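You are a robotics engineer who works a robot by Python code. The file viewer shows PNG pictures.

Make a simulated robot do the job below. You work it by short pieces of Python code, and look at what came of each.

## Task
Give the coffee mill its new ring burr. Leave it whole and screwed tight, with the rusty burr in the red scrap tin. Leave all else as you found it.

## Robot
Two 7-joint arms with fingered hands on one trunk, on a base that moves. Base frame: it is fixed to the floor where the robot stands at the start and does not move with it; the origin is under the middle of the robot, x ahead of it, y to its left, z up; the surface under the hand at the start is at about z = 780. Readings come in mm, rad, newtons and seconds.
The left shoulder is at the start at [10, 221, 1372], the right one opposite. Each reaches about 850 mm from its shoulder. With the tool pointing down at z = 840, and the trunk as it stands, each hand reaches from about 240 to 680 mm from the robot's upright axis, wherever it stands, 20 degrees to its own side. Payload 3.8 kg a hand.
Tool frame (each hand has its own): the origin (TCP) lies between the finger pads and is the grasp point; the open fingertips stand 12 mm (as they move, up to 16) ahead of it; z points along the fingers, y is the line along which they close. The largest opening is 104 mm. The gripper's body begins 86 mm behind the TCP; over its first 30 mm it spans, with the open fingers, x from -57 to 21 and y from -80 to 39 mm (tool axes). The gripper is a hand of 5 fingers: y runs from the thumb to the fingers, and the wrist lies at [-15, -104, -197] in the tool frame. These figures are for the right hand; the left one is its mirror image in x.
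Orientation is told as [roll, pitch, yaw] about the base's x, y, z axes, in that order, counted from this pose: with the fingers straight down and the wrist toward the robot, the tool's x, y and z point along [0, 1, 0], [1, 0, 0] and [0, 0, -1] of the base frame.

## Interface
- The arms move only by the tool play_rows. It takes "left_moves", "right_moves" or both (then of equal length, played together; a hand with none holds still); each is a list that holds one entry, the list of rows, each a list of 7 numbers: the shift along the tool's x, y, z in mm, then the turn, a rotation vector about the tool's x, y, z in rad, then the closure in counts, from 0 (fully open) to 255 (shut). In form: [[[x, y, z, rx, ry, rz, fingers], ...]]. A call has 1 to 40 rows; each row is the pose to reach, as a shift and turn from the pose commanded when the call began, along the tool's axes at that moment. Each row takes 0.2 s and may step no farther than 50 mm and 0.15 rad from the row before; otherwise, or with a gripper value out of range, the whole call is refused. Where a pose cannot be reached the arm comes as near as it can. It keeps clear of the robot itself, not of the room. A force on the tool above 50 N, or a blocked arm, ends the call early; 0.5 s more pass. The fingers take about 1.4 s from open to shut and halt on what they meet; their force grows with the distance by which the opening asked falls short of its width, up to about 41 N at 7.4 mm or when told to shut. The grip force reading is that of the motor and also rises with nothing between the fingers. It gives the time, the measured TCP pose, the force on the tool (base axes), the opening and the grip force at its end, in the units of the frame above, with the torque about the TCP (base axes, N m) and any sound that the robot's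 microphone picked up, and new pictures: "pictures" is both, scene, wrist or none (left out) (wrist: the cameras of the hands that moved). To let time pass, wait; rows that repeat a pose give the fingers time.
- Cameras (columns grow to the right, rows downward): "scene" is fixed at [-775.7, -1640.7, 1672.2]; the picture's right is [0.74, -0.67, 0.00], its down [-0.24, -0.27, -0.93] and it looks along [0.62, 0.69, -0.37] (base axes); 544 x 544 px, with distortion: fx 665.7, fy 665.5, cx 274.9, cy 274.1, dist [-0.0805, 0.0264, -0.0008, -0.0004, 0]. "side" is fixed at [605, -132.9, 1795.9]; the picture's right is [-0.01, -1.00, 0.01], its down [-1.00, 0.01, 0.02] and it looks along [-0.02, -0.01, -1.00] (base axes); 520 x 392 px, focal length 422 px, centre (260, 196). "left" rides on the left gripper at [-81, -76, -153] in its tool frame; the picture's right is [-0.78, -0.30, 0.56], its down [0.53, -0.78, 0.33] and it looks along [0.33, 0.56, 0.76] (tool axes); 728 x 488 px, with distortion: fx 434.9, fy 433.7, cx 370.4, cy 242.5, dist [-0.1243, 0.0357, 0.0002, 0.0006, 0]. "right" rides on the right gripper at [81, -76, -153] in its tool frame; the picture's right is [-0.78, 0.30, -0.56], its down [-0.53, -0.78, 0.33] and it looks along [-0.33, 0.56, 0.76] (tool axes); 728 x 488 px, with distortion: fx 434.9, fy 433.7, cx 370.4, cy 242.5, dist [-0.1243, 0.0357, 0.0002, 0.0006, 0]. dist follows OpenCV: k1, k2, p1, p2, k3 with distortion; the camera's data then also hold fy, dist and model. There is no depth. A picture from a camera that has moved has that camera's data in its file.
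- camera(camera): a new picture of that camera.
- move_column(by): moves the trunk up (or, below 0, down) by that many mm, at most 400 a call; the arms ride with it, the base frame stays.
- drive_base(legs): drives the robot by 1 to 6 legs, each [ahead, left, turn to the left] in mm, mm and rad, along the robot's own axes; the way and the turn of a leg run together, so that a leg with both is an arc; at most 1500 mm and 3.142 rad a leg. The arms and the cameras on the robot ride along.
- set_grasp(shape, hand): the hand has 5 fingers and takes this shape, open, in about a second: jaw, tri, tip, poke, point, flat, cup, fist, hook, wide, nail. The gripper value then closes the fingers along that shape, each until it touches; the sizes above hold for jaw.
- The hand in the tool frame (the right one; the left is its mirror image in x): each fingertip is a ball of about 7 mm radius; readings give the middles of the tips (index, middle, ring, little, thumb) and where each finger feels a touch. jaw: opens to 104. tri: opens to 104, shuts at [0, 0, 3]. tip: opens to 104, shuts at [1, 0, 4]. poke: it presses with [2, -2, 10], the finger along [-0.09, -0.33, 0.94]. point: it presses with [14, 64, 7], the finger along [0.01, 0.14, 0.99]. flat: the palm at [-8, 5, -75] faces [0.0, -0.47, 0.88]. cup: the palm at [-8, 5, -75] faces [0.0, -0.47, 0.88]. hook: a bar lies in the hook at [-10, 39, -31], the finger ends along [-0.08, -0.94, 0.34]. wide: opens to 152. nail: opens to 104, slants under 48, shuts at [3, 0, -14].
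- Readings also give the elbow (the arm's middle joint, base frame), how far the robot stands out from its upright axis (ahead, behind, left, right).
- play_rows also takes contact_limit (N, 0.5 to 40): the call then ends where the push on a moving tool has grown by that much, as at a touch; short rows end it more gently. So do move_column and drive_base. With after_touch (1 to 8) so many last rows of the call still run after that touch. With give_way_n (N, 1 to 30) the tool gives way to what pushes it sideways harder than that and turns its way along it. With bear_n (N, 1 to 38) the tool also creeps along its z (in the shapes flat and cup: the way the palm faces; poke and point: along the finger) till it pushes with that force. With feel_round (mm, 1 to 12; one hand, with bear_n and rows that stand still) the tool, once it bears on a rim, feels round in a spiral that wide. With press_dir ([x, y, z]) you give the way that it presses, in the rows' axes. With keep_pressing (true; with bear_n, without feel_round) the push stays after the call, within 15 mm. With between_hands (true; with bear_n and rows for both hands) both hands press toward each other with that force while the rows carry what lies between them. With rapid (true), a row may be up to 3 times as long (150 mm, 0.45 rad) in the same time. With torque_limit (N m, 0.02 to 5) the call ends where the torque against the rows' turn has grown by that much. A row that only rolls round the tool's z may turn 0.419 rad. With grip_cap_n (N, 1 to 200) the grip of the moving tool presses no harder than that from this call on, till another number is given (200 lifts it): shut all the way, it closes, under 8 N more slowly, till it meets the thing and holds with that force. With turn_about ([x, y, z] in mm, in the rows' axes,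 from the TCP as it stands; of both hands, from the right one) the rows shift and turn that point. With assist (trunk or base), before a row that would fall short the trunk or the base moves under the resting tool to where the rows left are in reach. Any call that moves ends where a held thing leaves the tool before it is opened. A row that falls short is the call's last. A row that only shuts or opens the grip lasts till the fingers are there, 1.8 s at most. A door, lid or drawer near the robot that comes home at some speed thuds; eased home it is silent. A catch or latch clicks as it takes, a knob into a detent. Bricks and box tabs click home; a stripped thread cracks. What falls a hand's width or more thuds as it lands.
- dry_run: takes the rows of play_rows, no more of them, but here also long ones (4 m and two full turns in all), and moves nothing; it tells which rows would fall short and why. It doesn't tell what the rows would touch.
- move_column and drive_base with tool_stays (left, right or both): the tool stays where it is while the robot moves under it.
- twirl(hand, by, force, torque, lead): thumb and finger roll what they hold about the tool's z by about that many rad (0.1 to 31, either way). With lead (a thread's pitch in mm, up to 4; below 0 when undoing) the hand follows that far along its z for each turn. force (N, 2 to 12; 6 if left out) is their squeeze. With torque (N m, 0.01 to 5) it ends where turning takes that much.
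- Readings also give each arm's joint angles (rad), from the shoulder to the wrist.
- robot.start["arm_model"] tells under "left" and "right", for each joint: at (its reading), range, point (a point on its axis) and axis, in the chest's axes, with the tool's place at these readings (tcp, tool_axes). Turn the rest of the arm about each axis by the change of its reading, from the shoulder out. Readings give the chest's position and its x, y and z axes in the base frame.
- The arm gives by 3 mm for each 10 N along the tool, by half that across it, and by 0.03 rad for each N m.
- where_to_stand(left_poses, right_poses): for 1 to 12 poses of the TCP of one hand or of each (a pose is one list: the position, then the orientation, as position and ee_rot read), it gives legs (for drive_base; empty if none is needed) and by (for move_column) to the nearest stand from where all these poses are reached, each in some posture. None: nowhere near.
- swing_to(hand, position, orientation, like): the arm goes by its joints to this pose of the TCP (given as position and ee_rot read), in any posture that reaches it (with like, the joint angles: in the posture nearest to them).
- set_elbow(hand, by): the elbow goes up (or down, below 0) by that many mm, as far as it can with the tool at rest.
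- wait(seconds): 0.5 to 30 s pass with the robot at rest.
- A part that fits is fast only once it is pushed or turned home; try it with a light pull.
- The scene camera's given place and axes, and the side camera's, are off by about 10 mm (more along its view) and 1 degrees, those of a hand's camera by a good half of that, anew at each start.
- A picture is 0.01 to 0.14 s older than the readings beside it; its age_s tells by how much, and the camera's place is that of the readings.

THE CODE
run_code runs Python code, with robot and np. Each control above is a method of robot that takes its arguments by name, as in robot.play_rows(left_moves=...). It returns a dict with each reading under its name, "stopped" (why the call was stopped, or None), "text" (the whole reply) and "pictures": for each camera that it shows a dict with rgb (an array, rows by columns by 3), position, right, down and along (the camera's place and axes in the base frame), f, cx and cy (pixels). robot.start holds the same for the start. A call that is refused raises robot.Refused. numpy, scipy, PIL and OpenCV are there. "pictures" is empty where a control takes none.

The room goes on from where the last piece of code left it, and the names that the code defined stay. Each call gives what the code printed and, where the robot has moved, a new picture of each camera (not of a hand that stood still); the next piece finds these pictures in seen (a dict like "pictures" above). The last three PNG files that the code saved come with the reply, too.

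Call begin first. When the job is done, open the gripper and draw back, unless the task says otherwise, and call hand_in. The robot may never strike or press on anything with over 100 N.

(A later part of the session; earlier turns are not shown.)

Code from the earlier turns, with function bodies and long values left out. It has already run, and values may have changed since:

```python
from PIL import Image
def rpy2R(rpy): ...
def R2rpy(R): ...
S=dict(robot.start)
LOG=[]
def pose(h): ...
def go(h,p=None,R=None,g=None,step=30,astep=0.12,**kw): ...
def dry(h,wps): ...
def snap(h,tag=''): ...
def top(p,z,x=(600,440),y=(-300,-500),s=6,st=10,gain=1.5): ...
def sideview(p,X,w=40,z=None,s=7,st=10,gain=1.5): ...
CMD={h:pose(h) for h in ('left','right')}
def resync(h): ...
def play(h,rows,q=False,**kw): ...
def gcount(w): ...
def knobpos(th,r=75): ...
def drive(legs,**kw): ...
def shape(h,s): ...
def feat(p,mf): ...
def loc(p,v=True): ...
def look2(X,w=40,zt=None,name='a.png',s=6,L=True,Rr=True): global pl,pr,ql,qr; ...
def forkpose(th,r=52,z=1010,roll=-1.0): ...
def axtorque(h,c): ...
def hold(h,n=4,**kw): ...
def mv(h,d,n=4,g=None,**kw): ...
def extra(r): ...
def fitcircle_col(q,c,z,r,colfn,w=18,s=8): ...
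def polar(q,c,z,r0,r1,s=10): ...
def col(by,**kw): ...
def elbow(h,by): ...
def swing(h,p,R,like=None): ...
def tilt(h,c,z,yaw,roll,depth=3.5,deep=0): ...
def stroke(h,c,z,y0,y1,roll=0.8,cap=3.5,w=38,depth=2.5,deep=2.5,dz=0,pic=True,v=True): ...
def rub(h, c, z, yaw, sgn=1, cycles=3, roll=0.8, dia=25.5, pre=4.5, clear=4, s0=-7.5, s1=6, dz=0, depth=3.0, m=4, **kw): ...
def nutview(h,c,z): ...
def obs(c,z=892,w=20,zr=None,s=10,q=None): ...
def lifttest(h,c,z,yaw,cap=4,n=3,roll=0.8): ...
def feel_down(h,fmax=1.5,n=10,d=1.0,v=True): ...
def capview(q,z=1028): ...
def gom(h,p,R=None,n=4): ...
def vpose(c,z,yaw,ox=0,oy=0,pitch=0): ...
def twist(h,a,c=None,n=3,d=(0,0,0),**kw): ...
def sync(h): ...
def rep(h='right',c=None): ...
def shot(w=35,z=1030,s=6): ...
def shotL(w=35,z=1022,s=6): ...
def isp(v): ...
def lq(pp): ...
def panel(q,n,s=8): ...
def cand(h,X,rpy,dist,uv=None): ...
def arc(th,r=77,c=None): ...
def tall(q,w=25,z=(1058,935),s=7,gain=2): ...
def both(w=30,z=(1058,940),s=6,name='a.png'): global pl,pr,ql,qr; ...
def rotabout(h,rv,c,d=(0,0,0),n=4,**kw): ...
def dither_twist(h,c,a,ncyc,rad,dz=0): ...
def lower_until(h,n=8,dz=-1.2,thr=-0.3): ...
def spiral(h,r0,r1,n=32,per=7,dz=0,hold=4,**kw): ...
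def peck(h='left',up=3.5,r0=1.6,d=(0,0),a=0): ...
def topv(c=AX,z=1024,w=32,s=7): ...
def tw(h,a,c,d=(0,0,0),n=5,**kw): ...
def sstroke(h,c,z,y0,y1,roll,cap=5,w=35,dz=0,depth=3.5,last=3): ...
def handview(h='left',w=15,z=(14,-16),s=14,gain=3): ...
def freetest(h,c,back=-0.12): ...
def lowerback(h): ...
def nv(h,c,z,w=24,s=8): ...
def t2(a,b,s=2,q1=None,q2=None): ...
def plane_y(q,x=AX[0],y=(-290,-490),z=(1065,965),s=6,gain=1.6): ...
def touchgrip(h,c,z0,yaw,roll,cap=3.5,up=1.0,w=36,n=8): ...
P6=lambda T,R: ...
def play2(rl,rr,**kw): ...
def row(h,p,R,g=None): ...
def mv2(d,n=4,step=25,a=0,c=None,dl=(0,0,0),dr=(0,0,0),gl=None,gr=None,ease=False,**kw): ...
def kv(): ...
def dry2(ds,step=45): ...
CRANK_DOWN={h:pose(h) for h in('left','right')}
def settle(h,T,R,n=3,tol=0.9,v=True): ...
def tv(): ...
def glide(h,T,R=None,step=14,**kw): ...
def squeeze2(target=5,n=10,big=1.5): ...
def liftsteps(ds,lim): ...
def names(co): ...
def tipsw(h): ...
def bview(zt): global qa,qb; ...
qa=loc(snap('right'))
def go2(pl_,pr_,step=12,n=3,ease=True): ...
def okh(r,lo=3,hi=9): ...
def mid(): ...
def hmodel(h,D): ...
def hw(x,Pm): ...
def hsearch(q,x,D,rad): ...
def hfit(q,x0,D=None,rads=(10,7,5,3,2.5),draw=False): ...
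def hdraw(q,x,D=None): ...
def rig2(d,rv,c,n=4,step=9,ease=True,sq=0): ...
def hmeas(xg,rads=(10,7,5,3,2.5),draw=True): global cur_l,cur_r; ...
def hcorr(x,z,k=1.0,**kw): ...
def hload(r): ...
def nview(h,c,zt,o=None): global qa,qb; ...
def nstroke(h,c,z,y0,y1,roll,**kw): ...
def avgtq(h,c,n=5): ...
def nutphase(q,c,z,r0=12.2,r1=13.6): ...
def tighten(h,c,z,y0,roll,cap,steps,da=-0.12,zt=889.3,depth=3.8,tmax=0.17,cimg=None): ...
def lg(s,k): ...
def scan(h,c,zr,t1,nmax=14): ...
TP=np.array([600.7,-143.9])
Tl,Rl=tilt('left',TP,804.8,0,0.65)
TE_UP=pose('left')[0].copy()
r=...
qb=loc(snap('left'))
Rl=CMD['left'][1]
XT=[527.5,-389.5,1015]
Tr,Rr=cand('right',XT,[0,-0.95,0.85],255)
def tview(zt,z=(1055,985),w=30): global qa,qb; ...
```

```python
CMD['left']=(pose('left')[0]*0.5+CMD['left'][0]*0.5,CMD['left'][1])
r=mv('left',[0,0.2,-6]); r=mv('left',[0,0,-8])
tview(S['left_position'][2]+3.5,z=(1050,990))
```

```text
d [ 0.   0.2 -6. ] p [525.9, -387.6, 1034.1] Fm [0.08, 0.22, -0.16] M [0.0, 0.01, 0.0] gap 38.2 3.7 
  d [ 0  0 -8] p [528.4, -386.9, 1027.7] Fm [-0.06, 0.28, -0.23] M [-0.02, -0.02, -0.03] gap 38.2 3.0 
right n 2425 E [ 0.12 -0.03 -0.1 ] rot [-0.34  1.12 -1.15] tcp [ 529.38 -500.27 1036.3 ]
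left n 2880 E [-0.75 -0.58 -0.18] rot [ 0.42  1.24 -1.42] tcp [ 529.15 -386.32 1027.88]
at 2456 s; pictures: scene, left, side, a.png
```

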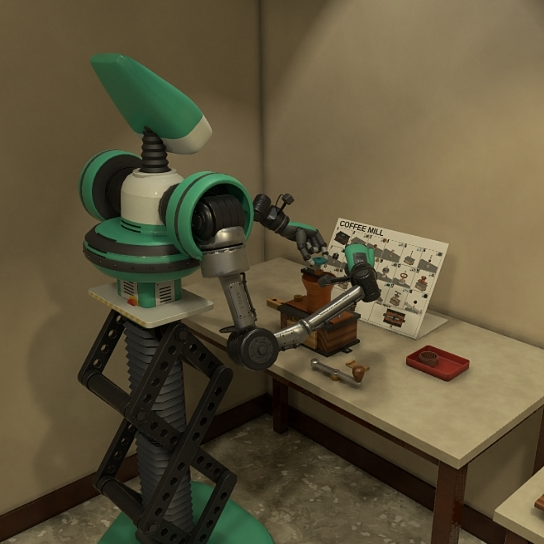

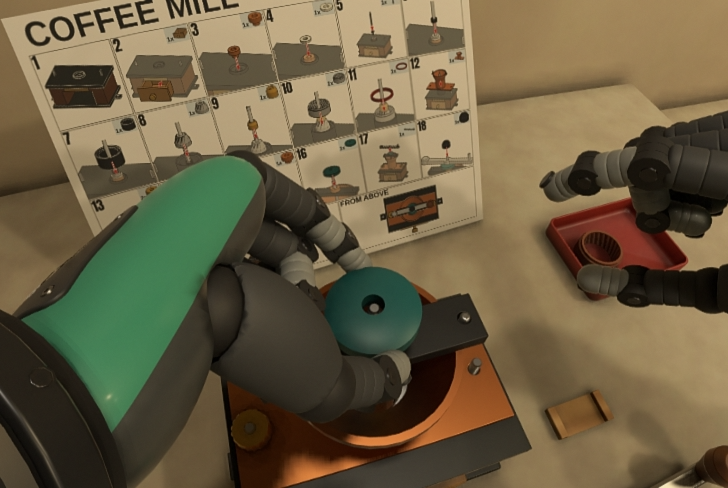

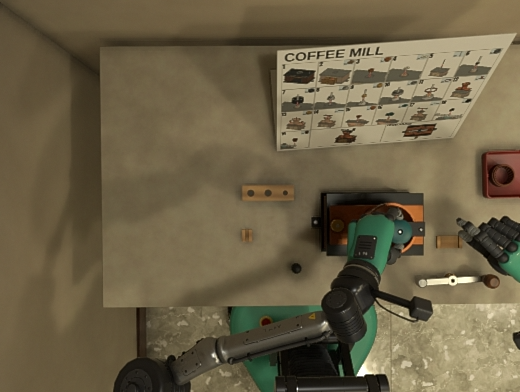

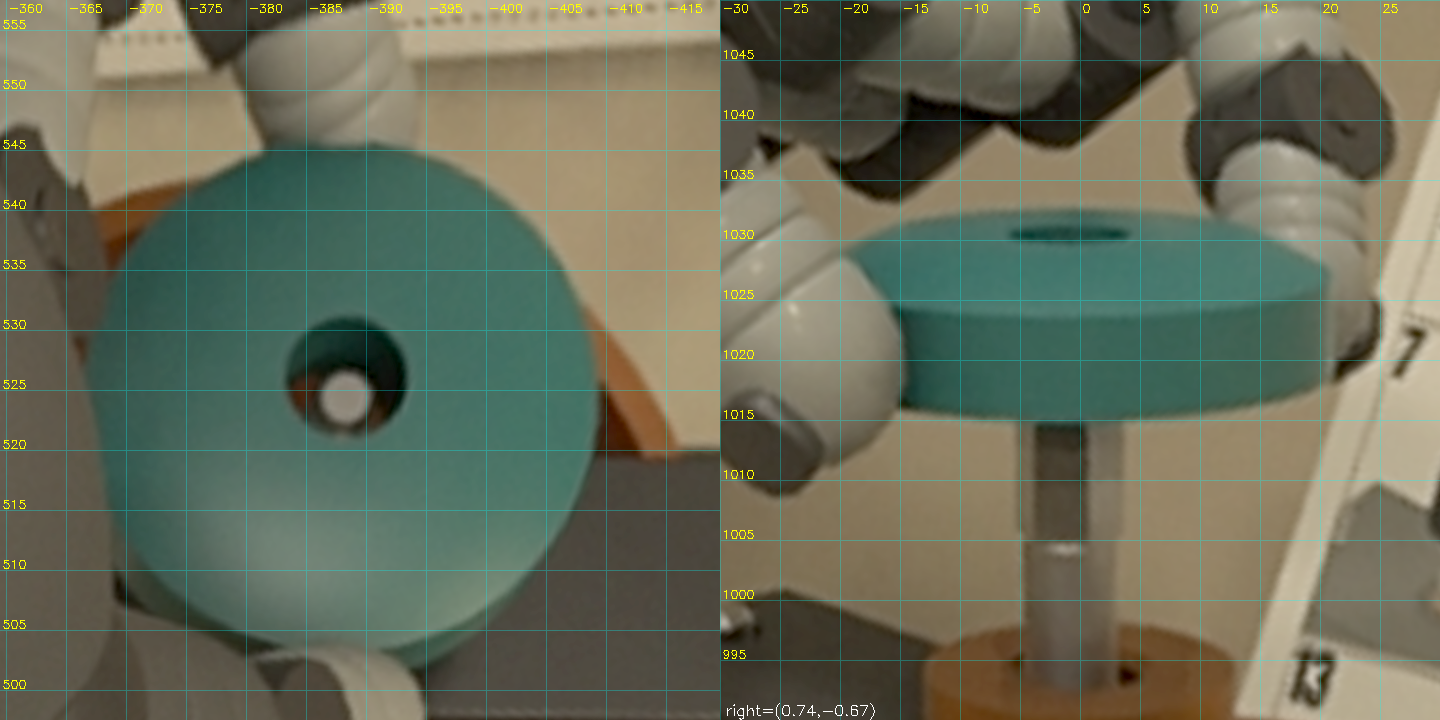

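```python
for i in range(20):
    z=S['left_position'][2]
    r=mv('left',[0,0,-2 if (z>1018 or z<1006) else -3.5],n=3)
    if r['left_mean force'][2]>0.5 or S['left_position'][2]<999: break
tview(S['left_position'][2]+3.5,z=(1040,980))
```

```text
d [ 0  0 -2] p [526.9, -387.4, 1024.3] Fm [-0.13, -0.29, -0.01] M [0.0, -0.02, -0.02] gap 38.2 3.8 
  d [ 0  0 -2] p [527.7, -388.6, 1022.6] Fm [-0.03, -0.15, 0.02] M [-0.01, 0.05, 0.02] gap 38.2 4.0 
  d [ 0  0 -2] p [527.1, -388.8, 1021.6] Fm [-0.04, 0.54, 0.15] M [0.02, 0.02, -0.02] gap 38.2 3.5 
  d [ 0  0 -2] p [524.9, -387.8, 1018.9] Fm [0.02, 0.19, -0.29] M [-0.02, -0.01, -0.01] gap 38.1 3.4 
  d [ 0  0 -2] p [526.9, -387.5, 1018.1] Fm [-0.14, 0.18, 0.1] M [-0.01, 0.02, 0.02] gap 38.8 3.4 
  d [ 0  0 -2] p [528.0, -387.5, 1015.1] Fm [-0.33, -0.32, 0.21] M [0.03, -0.02, 0.02] gap 37.7 3.3 
  d [ 0.   0.  -3.5] p [527.1, -388.2, 1013.1] Fm [-0.59, 0.23, -0.11] M [0.0, 0.01, -0.03] gap 38.8 3.8 
  d [ 0.   0.  -3.5] p [527.4, -388.0, 1008.8] Fm [0.18, 0.12, -0.24] M [-0.01, -0.01, 0.03] gap 38.8 4.0 
  d [ 0.   0.  -3.5] p [526.3, -387.7, 1005.1] Fm [0.03, 0.23, -0.12] M [0.02, -0.04, 0.0] gap 38.8 3.5 
  d [ 0  0 -2] p [527.4, -387.7, 1003.9] Fm [0.12, 0.11, -0.41] M [0.01, 0.0, 0.05] gap 38.8 3.7 
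  d [ 0  0 -2] p [527.2, -388.2, 1001.2] Fm [0.06, 0.5, 0.63] M [-0.04, 0.01, 0.02] gap 38.8 4.0 
right n 2566 E [ 0.08  0.07 -0.18] rot [-0.13  1.37 -0.92] tcp [ 529.32 -500.27 1036.38]
left n 2564 E [-1.34 -0.37 -0.87] rot [-0.61 -0.39 -0.09] tcp [ 528.54 -387.83 1002.07]
at 2464 s; pictures: scene, left, side, a.png
```

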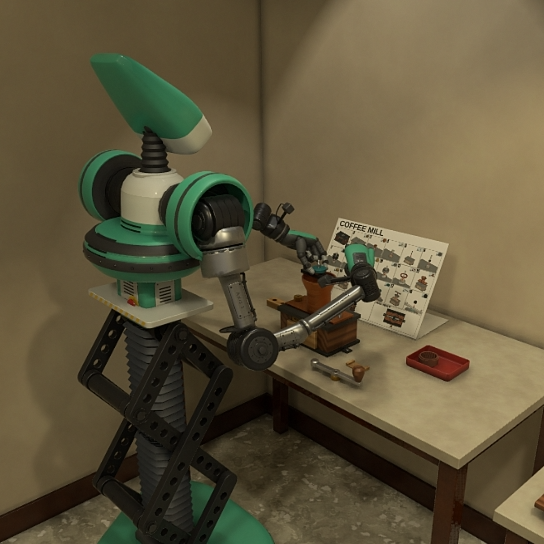

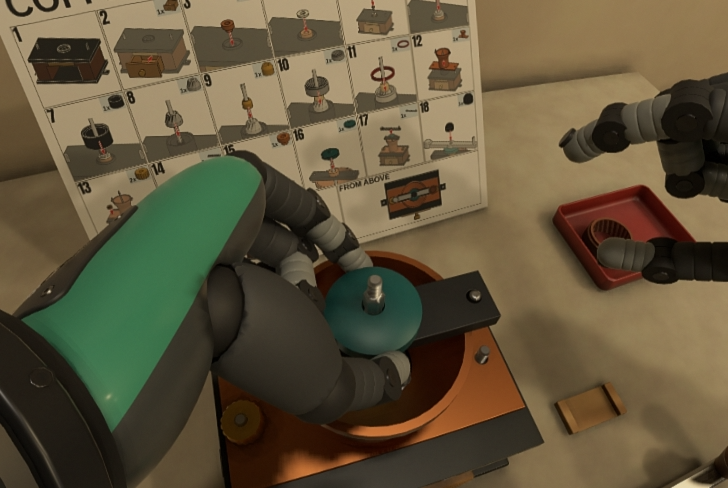

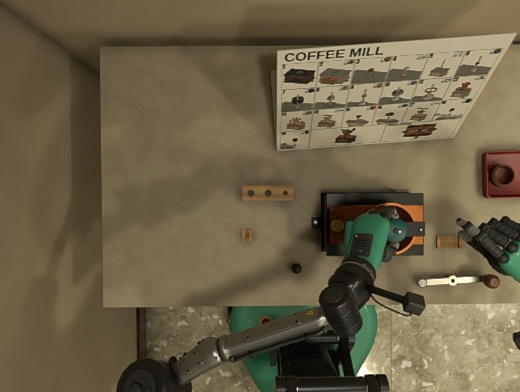

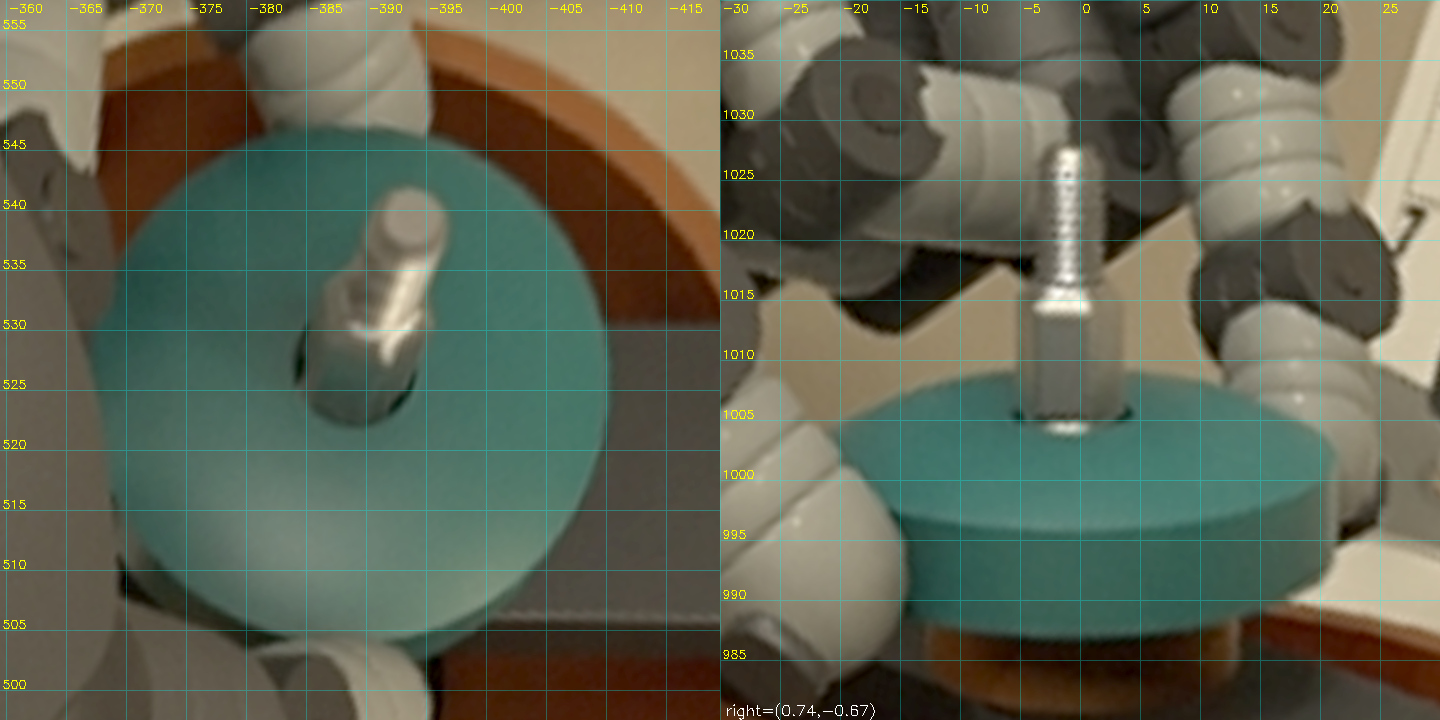

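```python
r=mv('left',[0,0,0.3],g=gcount(56),n=4)
r=mv('left',[0,2,12],n=2)
glide('left',CMD['left'][0]+[0,40,40],step=10)
print(type(CRANK_DOWN))
for k_,v_ in (CRANK_DOWN.items() if isinstance(CRANK_DOWN,dict) else enumerate(CRANK_DOWN)):
    try: print(k_,np.round(v_[0],1),R2rpy(v_[1]).round(3))
    except Exception as e: print(k_,v_)
def hist(t0,t1,keys,every=1):
    n=0
    for s in LOG:
        if isinstance(s,str) and 'time_s' in s and t0<=lg(s,'time_s')<=t1:
            n+=1
            if n%every==0: print(lg(s,'time_s'),*[lg(s,k) for k in keys])
for s in LOG:
    if isinstance(s,str) and 'left_position' in s:
        p_=np.array(lg(s,'left_position'))
        if np.linalg.norm(p_-[388.5,-541.7,799])<3: print(lg(s,'time_s'),lg(s,'left_joint angles'),lg(s,'right_joint angles'),lg(s,'left_ee_rot'),lg(s,'right_ee_rot'),lg(s,'left_finger_gap'),lg(s,'right_finger_gap'),lg(s,'chest position'),lg(s,'robot x, y, heading'))
```

```text
d [0.  0.  0.3] p [527.3, -388.3, 1000.8] Fm [-0.06, -0.24, -0.38] M [-0.03, 0.02, 0.01] gap 57.5 0.2 
  d [ 0  2 12] p [527.5, -384.9, 1014.0] Fm None M [-0.04, -0.03, 0.02] gap 57.5 0.0 
  p [526.9, -345.7, 1052.2] Fm [-0.32, 0.24, 0.03] gap 57.5 
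<class 'dict'>
left [ 388.5 -541.7  797.9] [-0.1   0.    0.03]
right [ 392.9 -663.2  826.5] [0.15 0.   0.8 ]
1523.7 [0.894, -0.265, -1.618, 1.342, 0.173, -1.538, 1.707] [-0.346, 0.766, 0.412, 1.897, 1.415, -1.332, -0.841] [-0.101, 0.002, 0.032] [0.147, 0.003, 0.797] 7.0 20.5 [42.1, -298.4, 1210.6] [48.8, -297.9, 0.005]
1524.4 [0.892, -0.265, -1.618, 1.342, 0.173, -1.536, 1.709] [-0.344, 0.766, 0.408, 1.895, 1.415, -1.33, -0.843] [-0.101, 0.002, 0.032] [0.147, 0.003, 0.797] 7.0 20.5 [42.1, -298.4, 1210.6] [48.8, -297.9, 0.005]
1525.1 [0.89, -0.265, -1.62, 1.34, 0.171, -1.534, 1.709] [-0.342, 0.764, 0.407, 1.892, 1.414, -1.328, -0.845] [-0.101, 0.002, 0.032] [0.147, 0.001, 0.797] 7.1 20.5 [42.0, -298.2, 1210.7] [48.8, -297.9, 0.005]
1526.1 [0.89, -0.267, -1.62, 1.335, 0.169, -1.531, 1.709] [-0.342, 0.764, 0.403, 1.888, 1.414, -1.326, -0.848] [-0.101, 0.002, 0.032] [0.147, 0.003, 0.797] 7.1 17.1 [41.7, -298.1, 1210.7] [48.8, -297.9, 0.005]
1528.3 [0.888, -0.267, -1.621, 1.332, 0.169, -1.527, 1.709] [-0.344, 0.763, 0.403, 1.89, 1.412, -1.326, -0.848] [-0.101, 0.002, 0.03] [0.147, 0.001, 0.797] 32.8 46.3 [41.9, -298.2, 1210.6] [48.8, -297.9, 0.005]
at 2468 s; pictures: scene, left, side
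```

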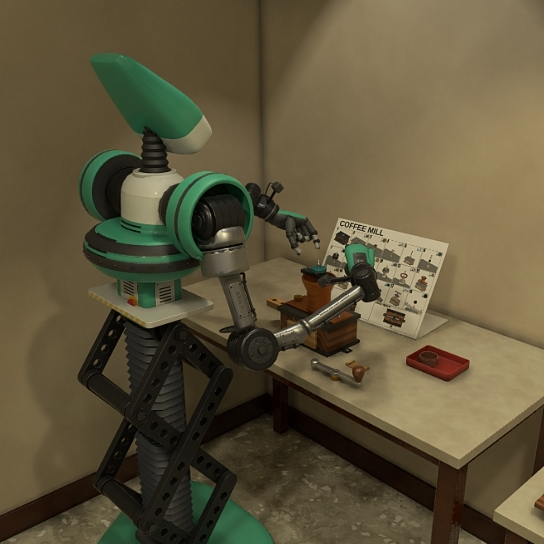

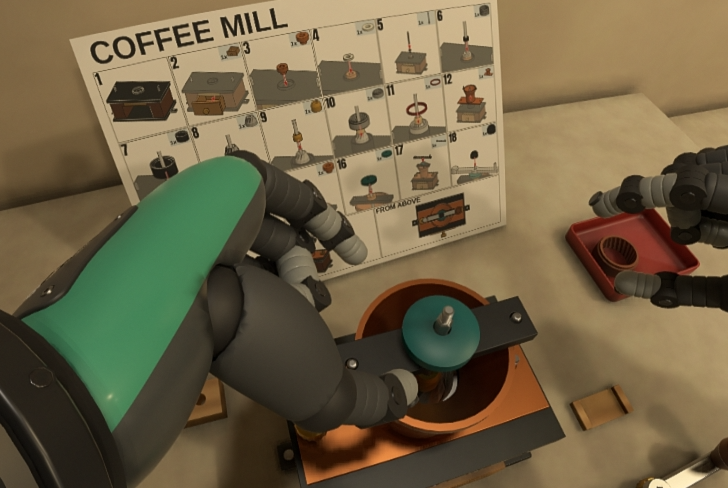

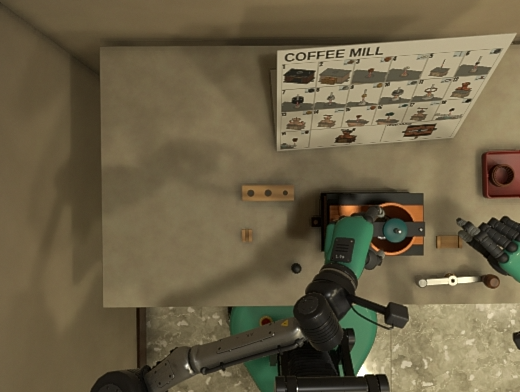

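```python
hist(1470,1545,['left_position','left_finger_gap','right_position','right_finger_gap','chest position','left_elbow'])
qb=loc(snap('left')); qa=loc(snap('right'))
Image.fromarray(np.hstack([top(qb,1015,(542,512),(-374,-404),24,st=5),sideview(qb,XT,15,z=(1030,1000),s=24,st=5),sideview(qa,XT,15,z=(1030,1000),s=24,st=5)])).save('/tmp/a.png')
```

```text
1470.4 [507.8, -314.8, 1034.2] 0.3 [546.8, -457.8, 1044.3] 19.8 [23.1, -298.8, 1323.3] [146.9, 4.1, 1055.5]
1471.6 [506.9, -306.8, 1046.4] 38.0 [546.8, -458.0, 1044.3] 19.8 [23.1, -299.0, 1323.3] [148.4, 6.4, 1056.3]
1472.7 [506.9, -306.9, 1046.4] 38.0 [547.1, -458.5, 1044.6] 19.7 [23.0, -299.0, 1323.3] [148.4, 6.4, 1056.3]
1473.8 [506.9, -306.8, 1046.4] 38.0 [546.9, -459.5, 1046.7] 19.7 [23.1, -298.9, 1323.3] [148.4, 6.4, 1056.3]
1474.9 [506.9, -306.8, 1046.4] 38.0 [546.9, -458.2, 1047.3] 19.7 [23.1, -298.9, 1323.3] [148.4, 6.4, 1056.3]
1475.8 [506.9, -307.0, 1046.4] 38.0 [546.0, -458.8, 1045.6] 19.7 [23.1, -299.1, 1323.3] [148.4, 6.4, 1056.3]
1476.6 [508.2, -281.3, 1071.4] 38.1 [546.7, -459.8, 1043.9] 19.7 [23.1, -299.3, 1323.3] [152.7, 22.1, 1062.3]
1477.3 [508.1, -281.6, 1071.3] 38.1 [546.3, -461.5, 1043.0] 19.7 [23.0, -299.5, 1322.9] [152.7, 22.1, 1062.3]
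1479.2 [508.1, -281.5, 1071.3] 38.1 [527.6, -461.8, 1041.9] 19.2 [22.9, -299.3, 1322.9] [152.7, 22.1, 1062.3]
1481.2 [508.0, -281.3, 1071.3] 38.1 [527.2, -461.4, 1041.7] 47.0 [22.9, -299.2, 1322.9] [152.7, 22.1, 1062.3]
1481.7 [508.0, -281.3, 1071.3] 38.1 [526.7, -461.7, 1042.8] 47.0 [22.9, -299.2, 1322.9] [152.7, 22.1, 1062.3]
1482.3 [508.0, -281.3, 1071.3] 38.1 [526.3, -461.0, 1041.9] 47.0 [22.9, -299.2, 1322.9] [152.7, 22.1, 1062.3]
1483.2 [508.1, -281.3, 1071.3] 95.4 [526.2, -460.9, 1041.9] 47.0 [22.9, -299.2, 1322.9] [152.7, 22.1, 1062.3]
1485.4 [508.0, -281.3, 1071.3] 28.7 [526.2, -460.9, 1041.9] 47.0 [22.9, -299.2, 1322.9] [152.7, 22.1, 1062.3]
1489.0 [508.1, -281.3, 1071.3] 29.3 [529.3, -462.0, 1047.0] 47.3 [22.9, -299.2, 1322.9] [152.7, 22.1, 1062.3]
1489.6 [507.8, -281.3, 1071.3] 29.3 [526.2, -463.1, 1039.4] 47.3 [22.6, -299.2, 1322.9] [152.7, 22.1, 1062.3]
1490.5 [508.1, -281.3, 1071.2] 29.3 [527.9, -463.2, 1040.4] 47.3 [23.0, -299.2, 1322.9] [152.7, 22.1, 1062.3]
1492.4 [508.1, -281.3, 1071.3] 29.3 [527.9, -463.3, 1040.2] 26.6 [23.0, -299.2, 1322.9] [152.7, 22.1, 1062.3]
1494.0 [522.9, -331.8, 1054.2] 29.3 [528.2, -463.5, 1040.0] 26.7 [23.3, -299.7, 1323.4] [264.0, -41.5, 1116.3]
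1494.8 [522.4, -341.0, 1034.0] 29.3 [527.9, -463.3, 1040.2] 26.7 [22.9, -299.2, 1323.3] [260.4, -46.8, 1111.1]
1496.0 [521.1, -341.0, 1011.8] 29.3 [527.9, -463.2, 1040.2] 25.7 [23.0, -299.2, 1323.3] [252.9, -42.5, 1106.6]
1496.3 [520.9, -341.1, 1011.8] 29.3 [527.9, -463.2, 1040.2] 25.6 [23.0, -299.2, 1323.3] [252.9, -42.5, 1106.6]
1496.8 [524.8, -341.5, 1013.1] 29.3 [527.9, -463.2, 1040.2] 25.6 [23.0, -299.2, 1323.3] [256.5, -46.1, 1100.5]
1498.7 [525.1, -341.5, 1013.4] 7.0 [528.0, -463.2, 1040.1] 21.7 [23.1, -299.2, 1323.3] [252.7, -43.8, 1105.9]
1499.8 [525.0, -341.7, 1013.6] 6.9 [527.3, -463.0, 1041.1] 21.5 [23.3, -299.3, 1323.3] [252.7, -43.8, 1105.9]
1500.9 [524.5, -341.9, 1015.6] 6.9 [528.5, -462.1, 1042.7] 21.5 [23.3, -299.4, 1323.3] [253.9, -46.0, 1106.3]
1502.0 [525.3, -342.0, 1015.2] 6.8 [526.5, -463.1, 1044.0] 21.5 [23.2, -299.3, 1323.3] [257.0, -45.7, 1104.6]
1503.4 [525.2, -343.0, 1019.2] 6.8 [528.0, -463.4, 1045.9] 20.6 [23.3, -299.3, 1323.3] [256.5, -45.0, 1105.9]
1504.1 [525.2, -340.9, 1021.9] 6.8 [527.5, -462.0, 1047.8] 20.6 [23.3, -299.3, 1323.3] [256.5, -45.0, 1105.9]
1504.8 [525.7, -342.1, 1025.2] 8.1 [527.0, -463.8, 1053.1] 20.6 [23.1, -299.3, 1323.3] [254.6, -47.1, 1108.3]
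1505.8 [525.5, -342.7, 1027.4] 8.1 [527.9, -463.3, 1055.3] 20.5 [23.3, -299.2, 1323.3] [258.9, -48.5, 1110.5]
1506.5 [525.1, -342.0, 1030.3] 7.4 [526.7, -464.2, 1058.1] 20.4 [23.2, -299.2, 1323.3] [258.8, -47.5, 1107.5]
1507.2 [525.0, -341.9, 1034.5] 7.4 [528.2, -463.3, 1061.7] 20.4 [23.2, -299.3, 1323.3] [260.1, -48.2, 1106.9]
1508.0 [523.9, -342.8, 1039.1] 7.4 [528.0, -462.9, 1066.2] 20.4 [23.1, -299.3, 1323.3] [264.2, -50.3, 1112.0]
1508.8 [524.7, -341.3, 1043.1] 7.4 [528.6, -462.8, 1070.0] 20.4 [23.2, -299.3, 1323.3] [265.4, -49.2, 1114.6]
1509.5 [526.0, -341.7, 1046.4] 7.4 [527.6, -464.4, 1075.6] 20.4 [23.1, -299.3, 1323.3] [265.1, -53.0, 1114.1]
1510.2 [525.6, -340.7, 1052.5] 7.4 [526.5, -464.3, 1080.5] 20.4 [23.2, -299.2, 1322.8] [270.7, -42.7, 1117.8]
1512.5 [425.0, -341.1, 1052.3] 7.3 [428.2, -464.2, 1081.7] 20.0 [22.8, -298.9, 1322.4] [236.4, -28.8, 1095.3]
1516.0 [394.2, -540.8, 993.1] 6.3 [397.6, -661.4, 1019.9] 19.9 [22.7, -299.1, 1322.9] [287.6, -179.2, 1165.2]
1517.9 [394.1, -540.1, 884.1] 7.1 [398.0, -662.7, 912.7] 19.9 [42.0, -298.3, 1210.6] [301.9, -181.4, 1043.7]
1518.9 [394.3, -538.5, 883.2] 7.1 [398.4, -661.3, 911.1] 20.5 [42.1, -298.4, 1210.6] [301.9, -181.4, 1043.7]
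1521.0 [385.7, -540.0, 811.3] 7.0 [389.8, -663.3, 837.4] 20.5 [42.1, -298.3, 1210.7] [281.7, -182.2, 1022.5]
1521.6 [389.9, -542.0, 804.0] 7.0 [392.5, -663.4, 832.3] 20.5 [42.3, -298.5, 1210.6] [281.5, -180.4, 1021.1]
1522.3 [388.8, -541.6, 804.1] 7.0 [391.3, -663.1, 832.5] 20.5 [42.1, -298.4, 1210.6] [278.4, -179.3, 1018.9]
1523.0 [388.7, -541.4, 802.7] 7.0 [392.4, -663.5, 830.9] 20.5 [42.1, -298.4, 1210.6] [278.5, -179.2, 1020.6]
1523.7 [388.3, -541.4, 801.5] 7.0 [392.8, -664.0, 829.3] 20.5 [42.1, -298.4, 1210.6] [278.5, -179.2, 1020.6]
1524.4 [388.0, -542.2, 800.1] 7.0 [392.4, -663.6, 829.1] 20.5 [42.1, -298.4, 1210.6] [278.5, -179.2, 1020.6]
1525.1 [387.9, -542.3, 799.6] 7.1 [391.2, -663.2, 827.3] 20.5 [42.0, -298.2, 1210.7] [280.1, -182.3, 1017.7]
1526.1 [388.5, -541.7, 797.9] 7.1 [392.9, -663.2, 826.5] 17.1 [41.7, -298.1, 1210.7] [280.1, -182.3, 1017.7]
1528.3 [388.9, -541.7, 797.5] 32.8 [391.5, -662.9, 827.2] 46.3 [41.9, -298.2, 1210.6] [280.1, -182.3, 1017.7]
1529.4 [387.3, -541.2, 842.5] 32.8 [392.5, -663.5, 870.7] 46.3 [41.8, -298.3, 1210.6] [287.8, -180.5, 1023.7]
1530.6 [388.8, -541.9, 927.1] 32.8 [392.2, -663.9, 955.9] 46.3 [41.8, -298.2, 1210.5] [325.6, -184.3, 1086.6]
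1532.9 [388.9, -543.4, 1064.8] 32.8 [392.4, -665.3, 1095.1] 46.3 [20.7, -299.1, 1351.7] [309.0, -180.8, 1238.3]
1534.2 [387.8, -541.9, 1067.7] 32.8 [471.7, -619.8, 1080.2] 46.3 [20.7, -299.0, 1351.6] [308.3, -183.7, 1238.6]
1536.1 [525.0, -385.1, 1079.8] 58.3 [471.4, -619.8, 1080.5] 46.3 [19.2, -298.2, 1352.6] [341.7, -50.2, 1273.5]
1537.7 [525.3, -385.3, 1079.3] 58.3 [540.1, -528.1, 1050.9] 46.3 [19.6, -297.9, 1352.6] [341.4, -51.6, 1274.0]
1538.9 [523.5, -388.1, 1017.2] 58.3 [539.2, -527.9, 1051.3] 46.3 [19.2, -298.1, 1352.6] [330.3, -57.0, 1245.9]
1540.1 [524.8, -387.4, 1000.1] 58.3 [539.2, -527.9, 1051.3] 46.3 [19.2, -298.2, 1352.5] [333.0, -60.4, 1241.9]
1540.6 [524.8, -387.2, 999.6] 58.3 [539.2, -527.9, 1051.4] 46.3 [19.1, -298.1, 1352.6] [333.0, -60.4, 1241.9]
1540.9 [524.9, -387.4, 999.8] 58.3 [539.2, -528.0, 1051.3] 46.3 [19.2, -298.2, 1352.5] [333.0, -60.4, 1241.9]
1541.3 [521.7, -388.2, 999.6] 58.3 [539.2, -528.0, 1051.3] 46.3 [19.2, -298.2, 1352.6] [333.0, -60.4, 1241.9]
1544.0 [521.9, -388.0, 999.1] 34.0 [539.7, -527.9, 1051.1] 46.3 [19.8, -297.4, 1352.5] [333.0, -60.4, 1241.9]
1544.8 [521.5, -388.0, 1001.1] 33.3 [539.6, -527.9, 1051.1] 46.3 [19.7, -297.4, 1352.6] [330.2, -55.7, 1241.6]
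left n 3011 E [-0.8  -1.71 -0.64] rot [1.63 0.1  0.23] tcp [ 527.7  -343.99 1052.84]
right n 2492 E [ 0.06  0.09 -0.16] rot [-0.33  1.29 -0.96] tcp [ 529.44 -500.39 1036.36]
at 2468 s; pictures: none, as the robot has not moved
```

```python
Image.fromarray(np.hstack([top(qb,1015,(542,512),(-374,-404),20,st=5),sideview(qb,XT,15,z=(1030,1000),s=20,st=5),sideview(qa,XT,15,z=(1030,1000),s=20,st=5)])).save('/tmp/b.png')
col(54,tool_stays='both')
RCL=rpy2R([-0.1,0,0.03]); RCR=rpy2R([0.15,0,0.8])
glide('right',[480,-600,1075],step=14); glide('right',[440,-660,1075],RCR,step=14)
glide('left',[500,-330,1090],step=12); glide('left',[430,-341,1075],RCL,step=12)
shape('left','tri'); shape('right','tri')
play2([[0,0,0,0,0,0,gcount(30)]]*7,[[0,0,0,0,0,0,gcount(46)]]*7)
print(S['left_joint angles'],S['right_joint angles'],S['left_elbow'],S['right_elbow'])
glide('right',[398,-663,1020],RCR,step=14)
dry('left',[([394,-541,993],RCL)])
```

```text
[-392.0, 64.0] [22.7, -299.3, 1322.6] None
  p [481.7, -600.3, 1076.4] Fm [0.54, -0.03, 0.12] gap 51.3 
  p [441.8, -659.8, 1076.4] Fm [-0.24, 0.09, 0.18] gap 51.3 
  p [499.5, -330.7, 1090.2] Fm [0.11, 0.1, -0.22] gap 57.5 
  p [430.4, -341.6, 1075.0] Fm [0.38, -0.01, -0.03] gap 57.5 
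[1.084, 0.407, -1.326, 2.133, 0.524, -1.738, 1.532] [-0.059, 1.052, 0.279, 1.854, 1.6, -1.431, -0.592] [309.8, 12.5, 1191.2] [81.9, -777.2, 1182.6]
  p [397.8, -662.7, 1020.7] Fm [-0.27, -0.66, -0.26] gap 46.1 
every row is in reach
left fingertips at the last pose, as now bent (base frame): [[416.0, -550.0, 991.0], [415.0, -532.0, 989.0], [385.0, -510.0, 1047.0], [384.0, -498.0, 1052.0], [370.0, -542.0, 991.0]]
at 2485 s; pictures: scene, right, left, side, b.png
```

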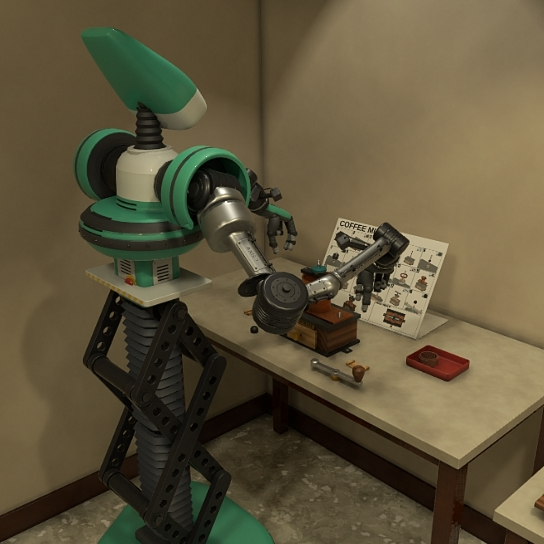

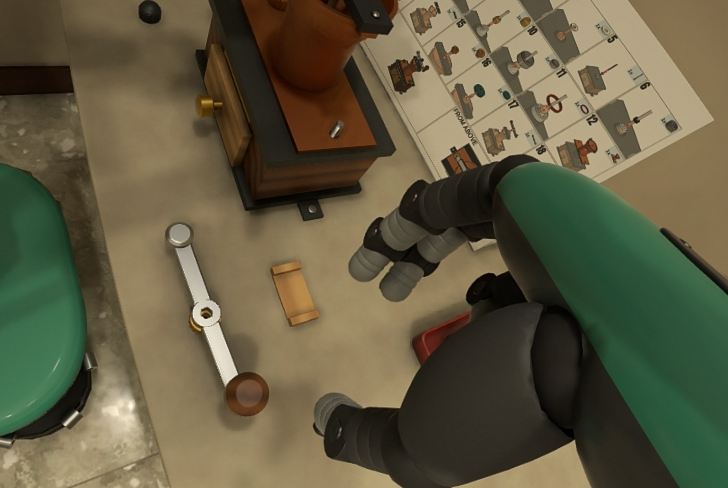

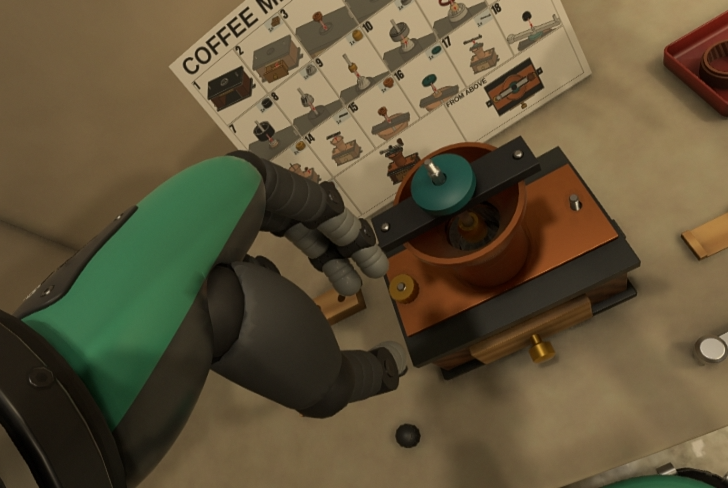

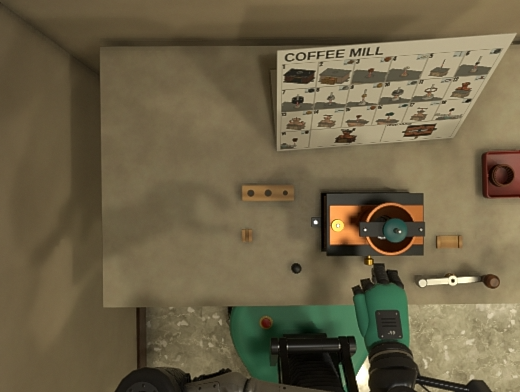

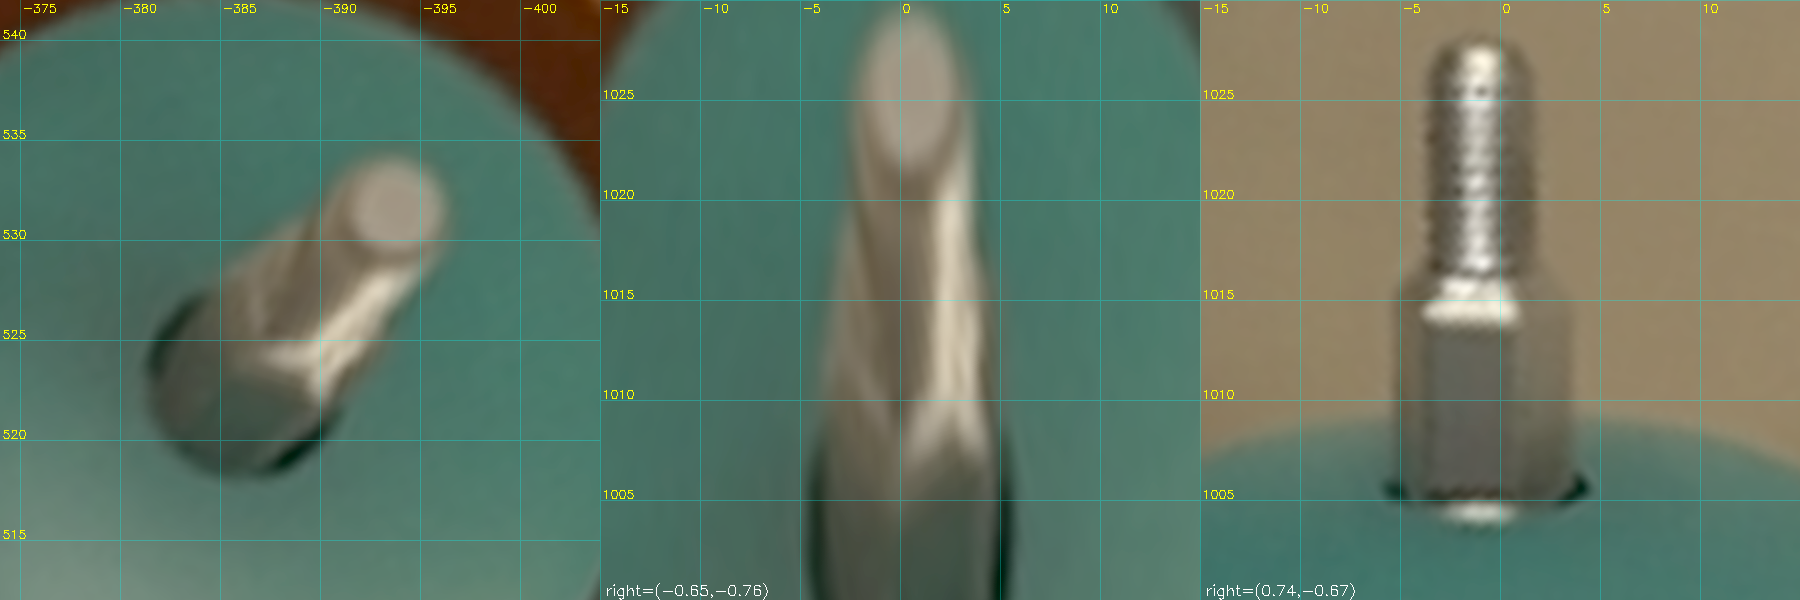

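```python
glide('left',[394,-541,993],RCL,step=14)
col(-112)
go2([388.5,-541.7,845],[392,-663.2,873],step=10)
qa=loc(snap('right')); qb=loc(snap('left'))
Image.fromarray(np.vstack([top(qb,802,(420,355),(-490,-690),7),top(qa,802,(420,355),(-490,-690),7)])).save('/tmp/a.png')
print(S['left_ee_rot'],S['right_ee_rot'],S['left_joint angles'],S['right_joint angles'])
```

```text
p [392.9, -541.0, 994.3] Fm [-0.17, 0.02, 0.53] gap 31.6 
[-280.0, 176.0] [43.3, -298.2, 1209.6] None
  L [390.1, -543.0, 845.2] [0.09, -0.08, -0.19] 31.6  R [393.1, -663.5, 871.3] [0.5, 0.22, 0.0] 46.1 
right n 1298 E [-0.26  0.09  0.06] rot [-0.12  0.81 -1.44] tcp [ 393.36 -663.59  871.24]
left n 1639 E [-0.84  0.32 -0.65] rot [-1.    0.92 -2.14] tcp [ 390.94 -543.32  845.85]
[-0.105, -0.001, 0.028] [0.156, -0.002, 0.802] [1.026, -0.264, -1.62, 1.44, 0.302, -1.616, 1.738] [-0.321, 0.773, 0.494, 1.965, 1.445, -1.44, -0.77]
at 2492 s; pictures: scene, right, left, side, a.png
```

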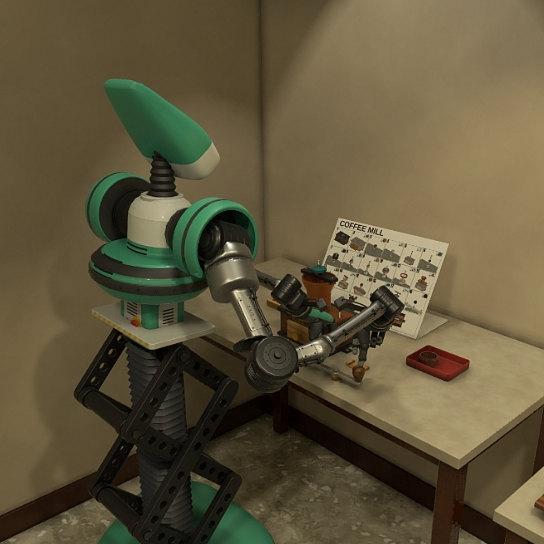

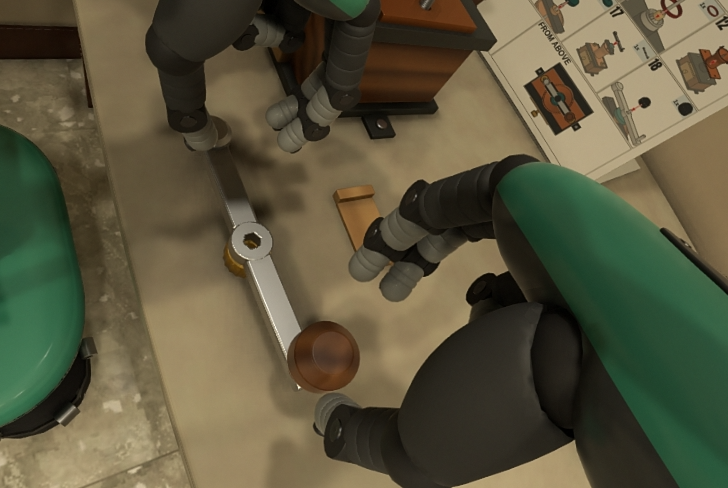

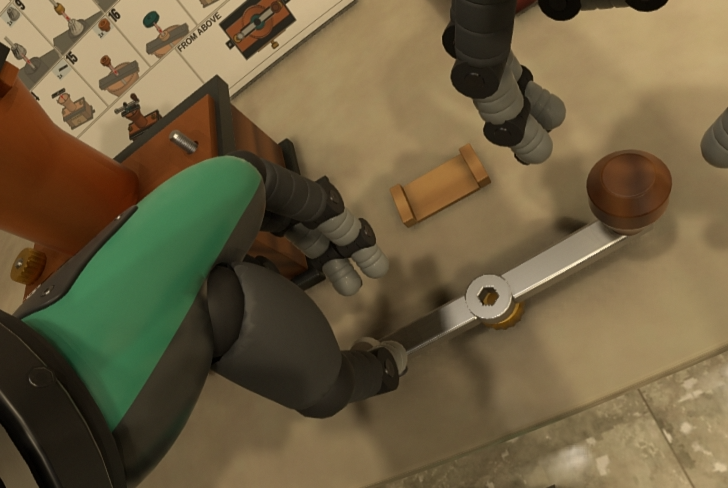

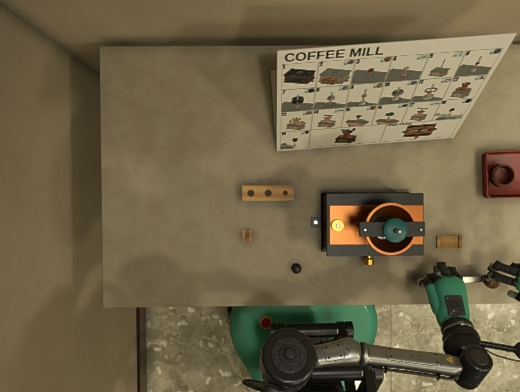

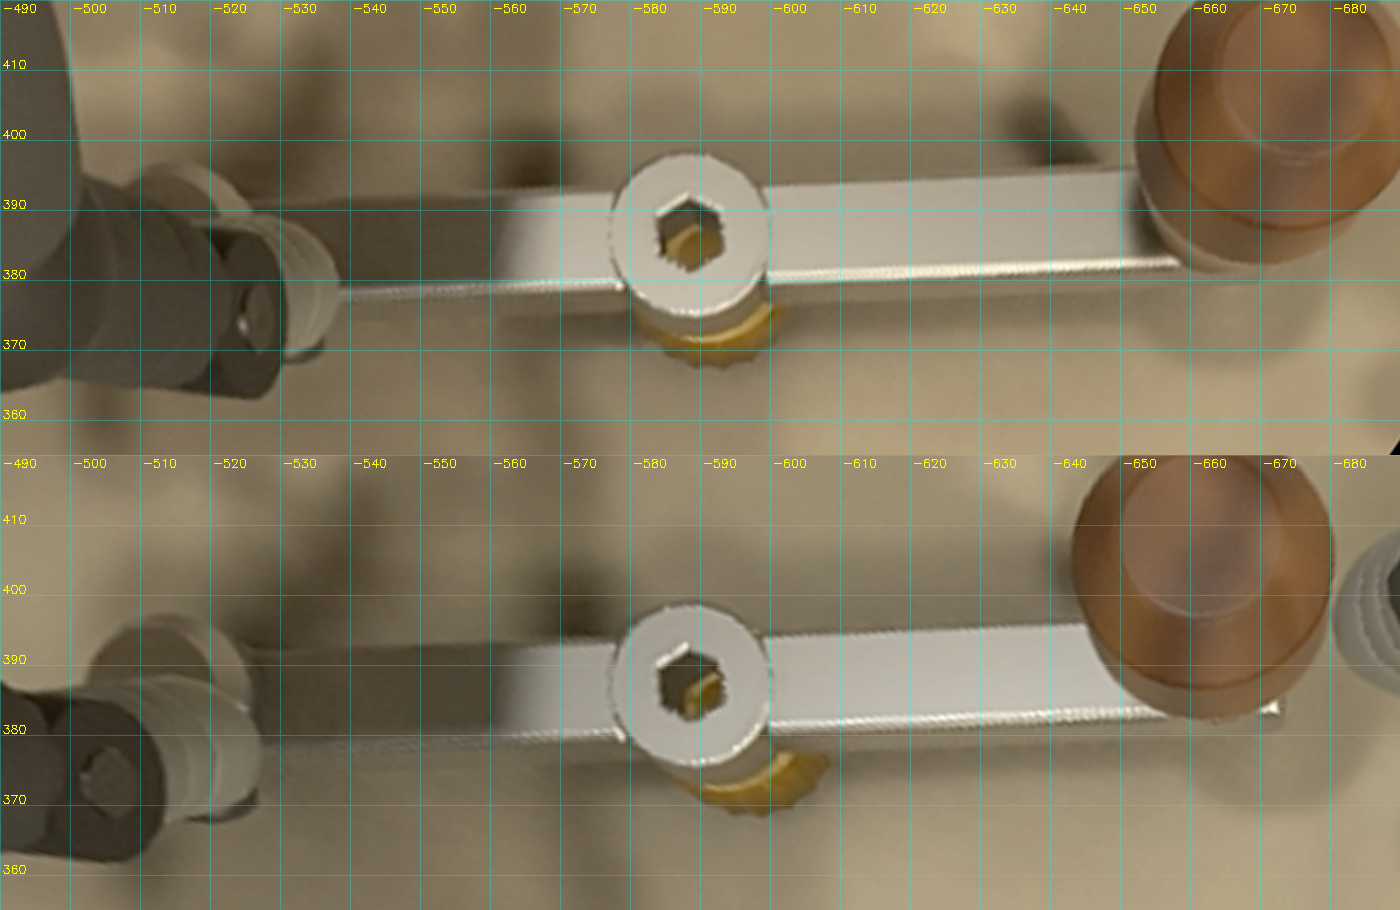

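```python
HUB=np.array([386.9,-588.6]); th=0.04
kn=HUB+75*np.array([np.sin(th),-np.cos(th)]); bp=HUB+45*np.array([-np.sin(th),np.cos(th)])
TL_,RL_=tilt('left',bp+[-0.6,0],795.8,0.04,0.1); TR_,RR_=tilt('right',kn,823,0.8,0.15)
print(TL_,TR_)
go('left',TL_+[0,0,40],RL_,q=True,grip_cap_n=5); go('right',TR_+[0,0,40],RR_,q=True,grip_cap_n=4)
go2(TL_+[0,0,14],TR_+[0,0,14],step=7)
go2(TL_+[0,0,3],TR_+[0,0,3],step=4)
settle('left',TL_,RL_); settle('right',TR_,RR_)
r=mv2([0,0,0],n=3)
print(tipsw('left')[[0,1,4]].round(1)); print(tipsw('right')[[0,1,4]].round(1))
```

```text
[ 384.49 -543.29  799.28] [ 390.27 -663.9   826.46]
  L [384.6, -544.5, 812.7] [-0.37, -0.05, -0.18] 31.6  R [391.5, -665.3, 838.8] [-0.12, -0.62, -0.47] 46.1 
  L [383.9, -543.5, 801.4] [0.13, 0.38, 0.15] 31.6  R [390.0, -664.8, 828.7] [0.16, 0.01, 0.15] 46.1 
t=2499.3 left p=[385.6, -543.0, 800.5] rot=[-0.103, -0.002, 0.039] F=[-0.3, 0.2, -1.8] M=[-0.03, 0.01, 0.01] gap=31.6 gf=0.1 stop=None
t=2499.8 right p=[390.9, -663.6, 826.2] rot=[0.146, 0.0, 0.803] F=[0.2, -0.4, -0.3] M=[0.01, -0.02, 0.01] gap=46.1 gf=0.1 stop=None
  L [385.7, -542.9, 800.4] [-0.17, -0.22, 0.24] 31.6  R [391.0, -663.7, 825.9] [0.01, 0.11, 0.1] 46.1 
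[[ 408.2 -550.8  797.2]
 [ 407.7 -533.6  795.9]
 [ 362.9 -545.   797.4]]
[[ 405.3 -635.5  823.4]
 [ 417.  -648.3  820.3]
 [ 369.1 -685.7  822.7]]
at 2501 s; pictures: scene, right, left, side
```

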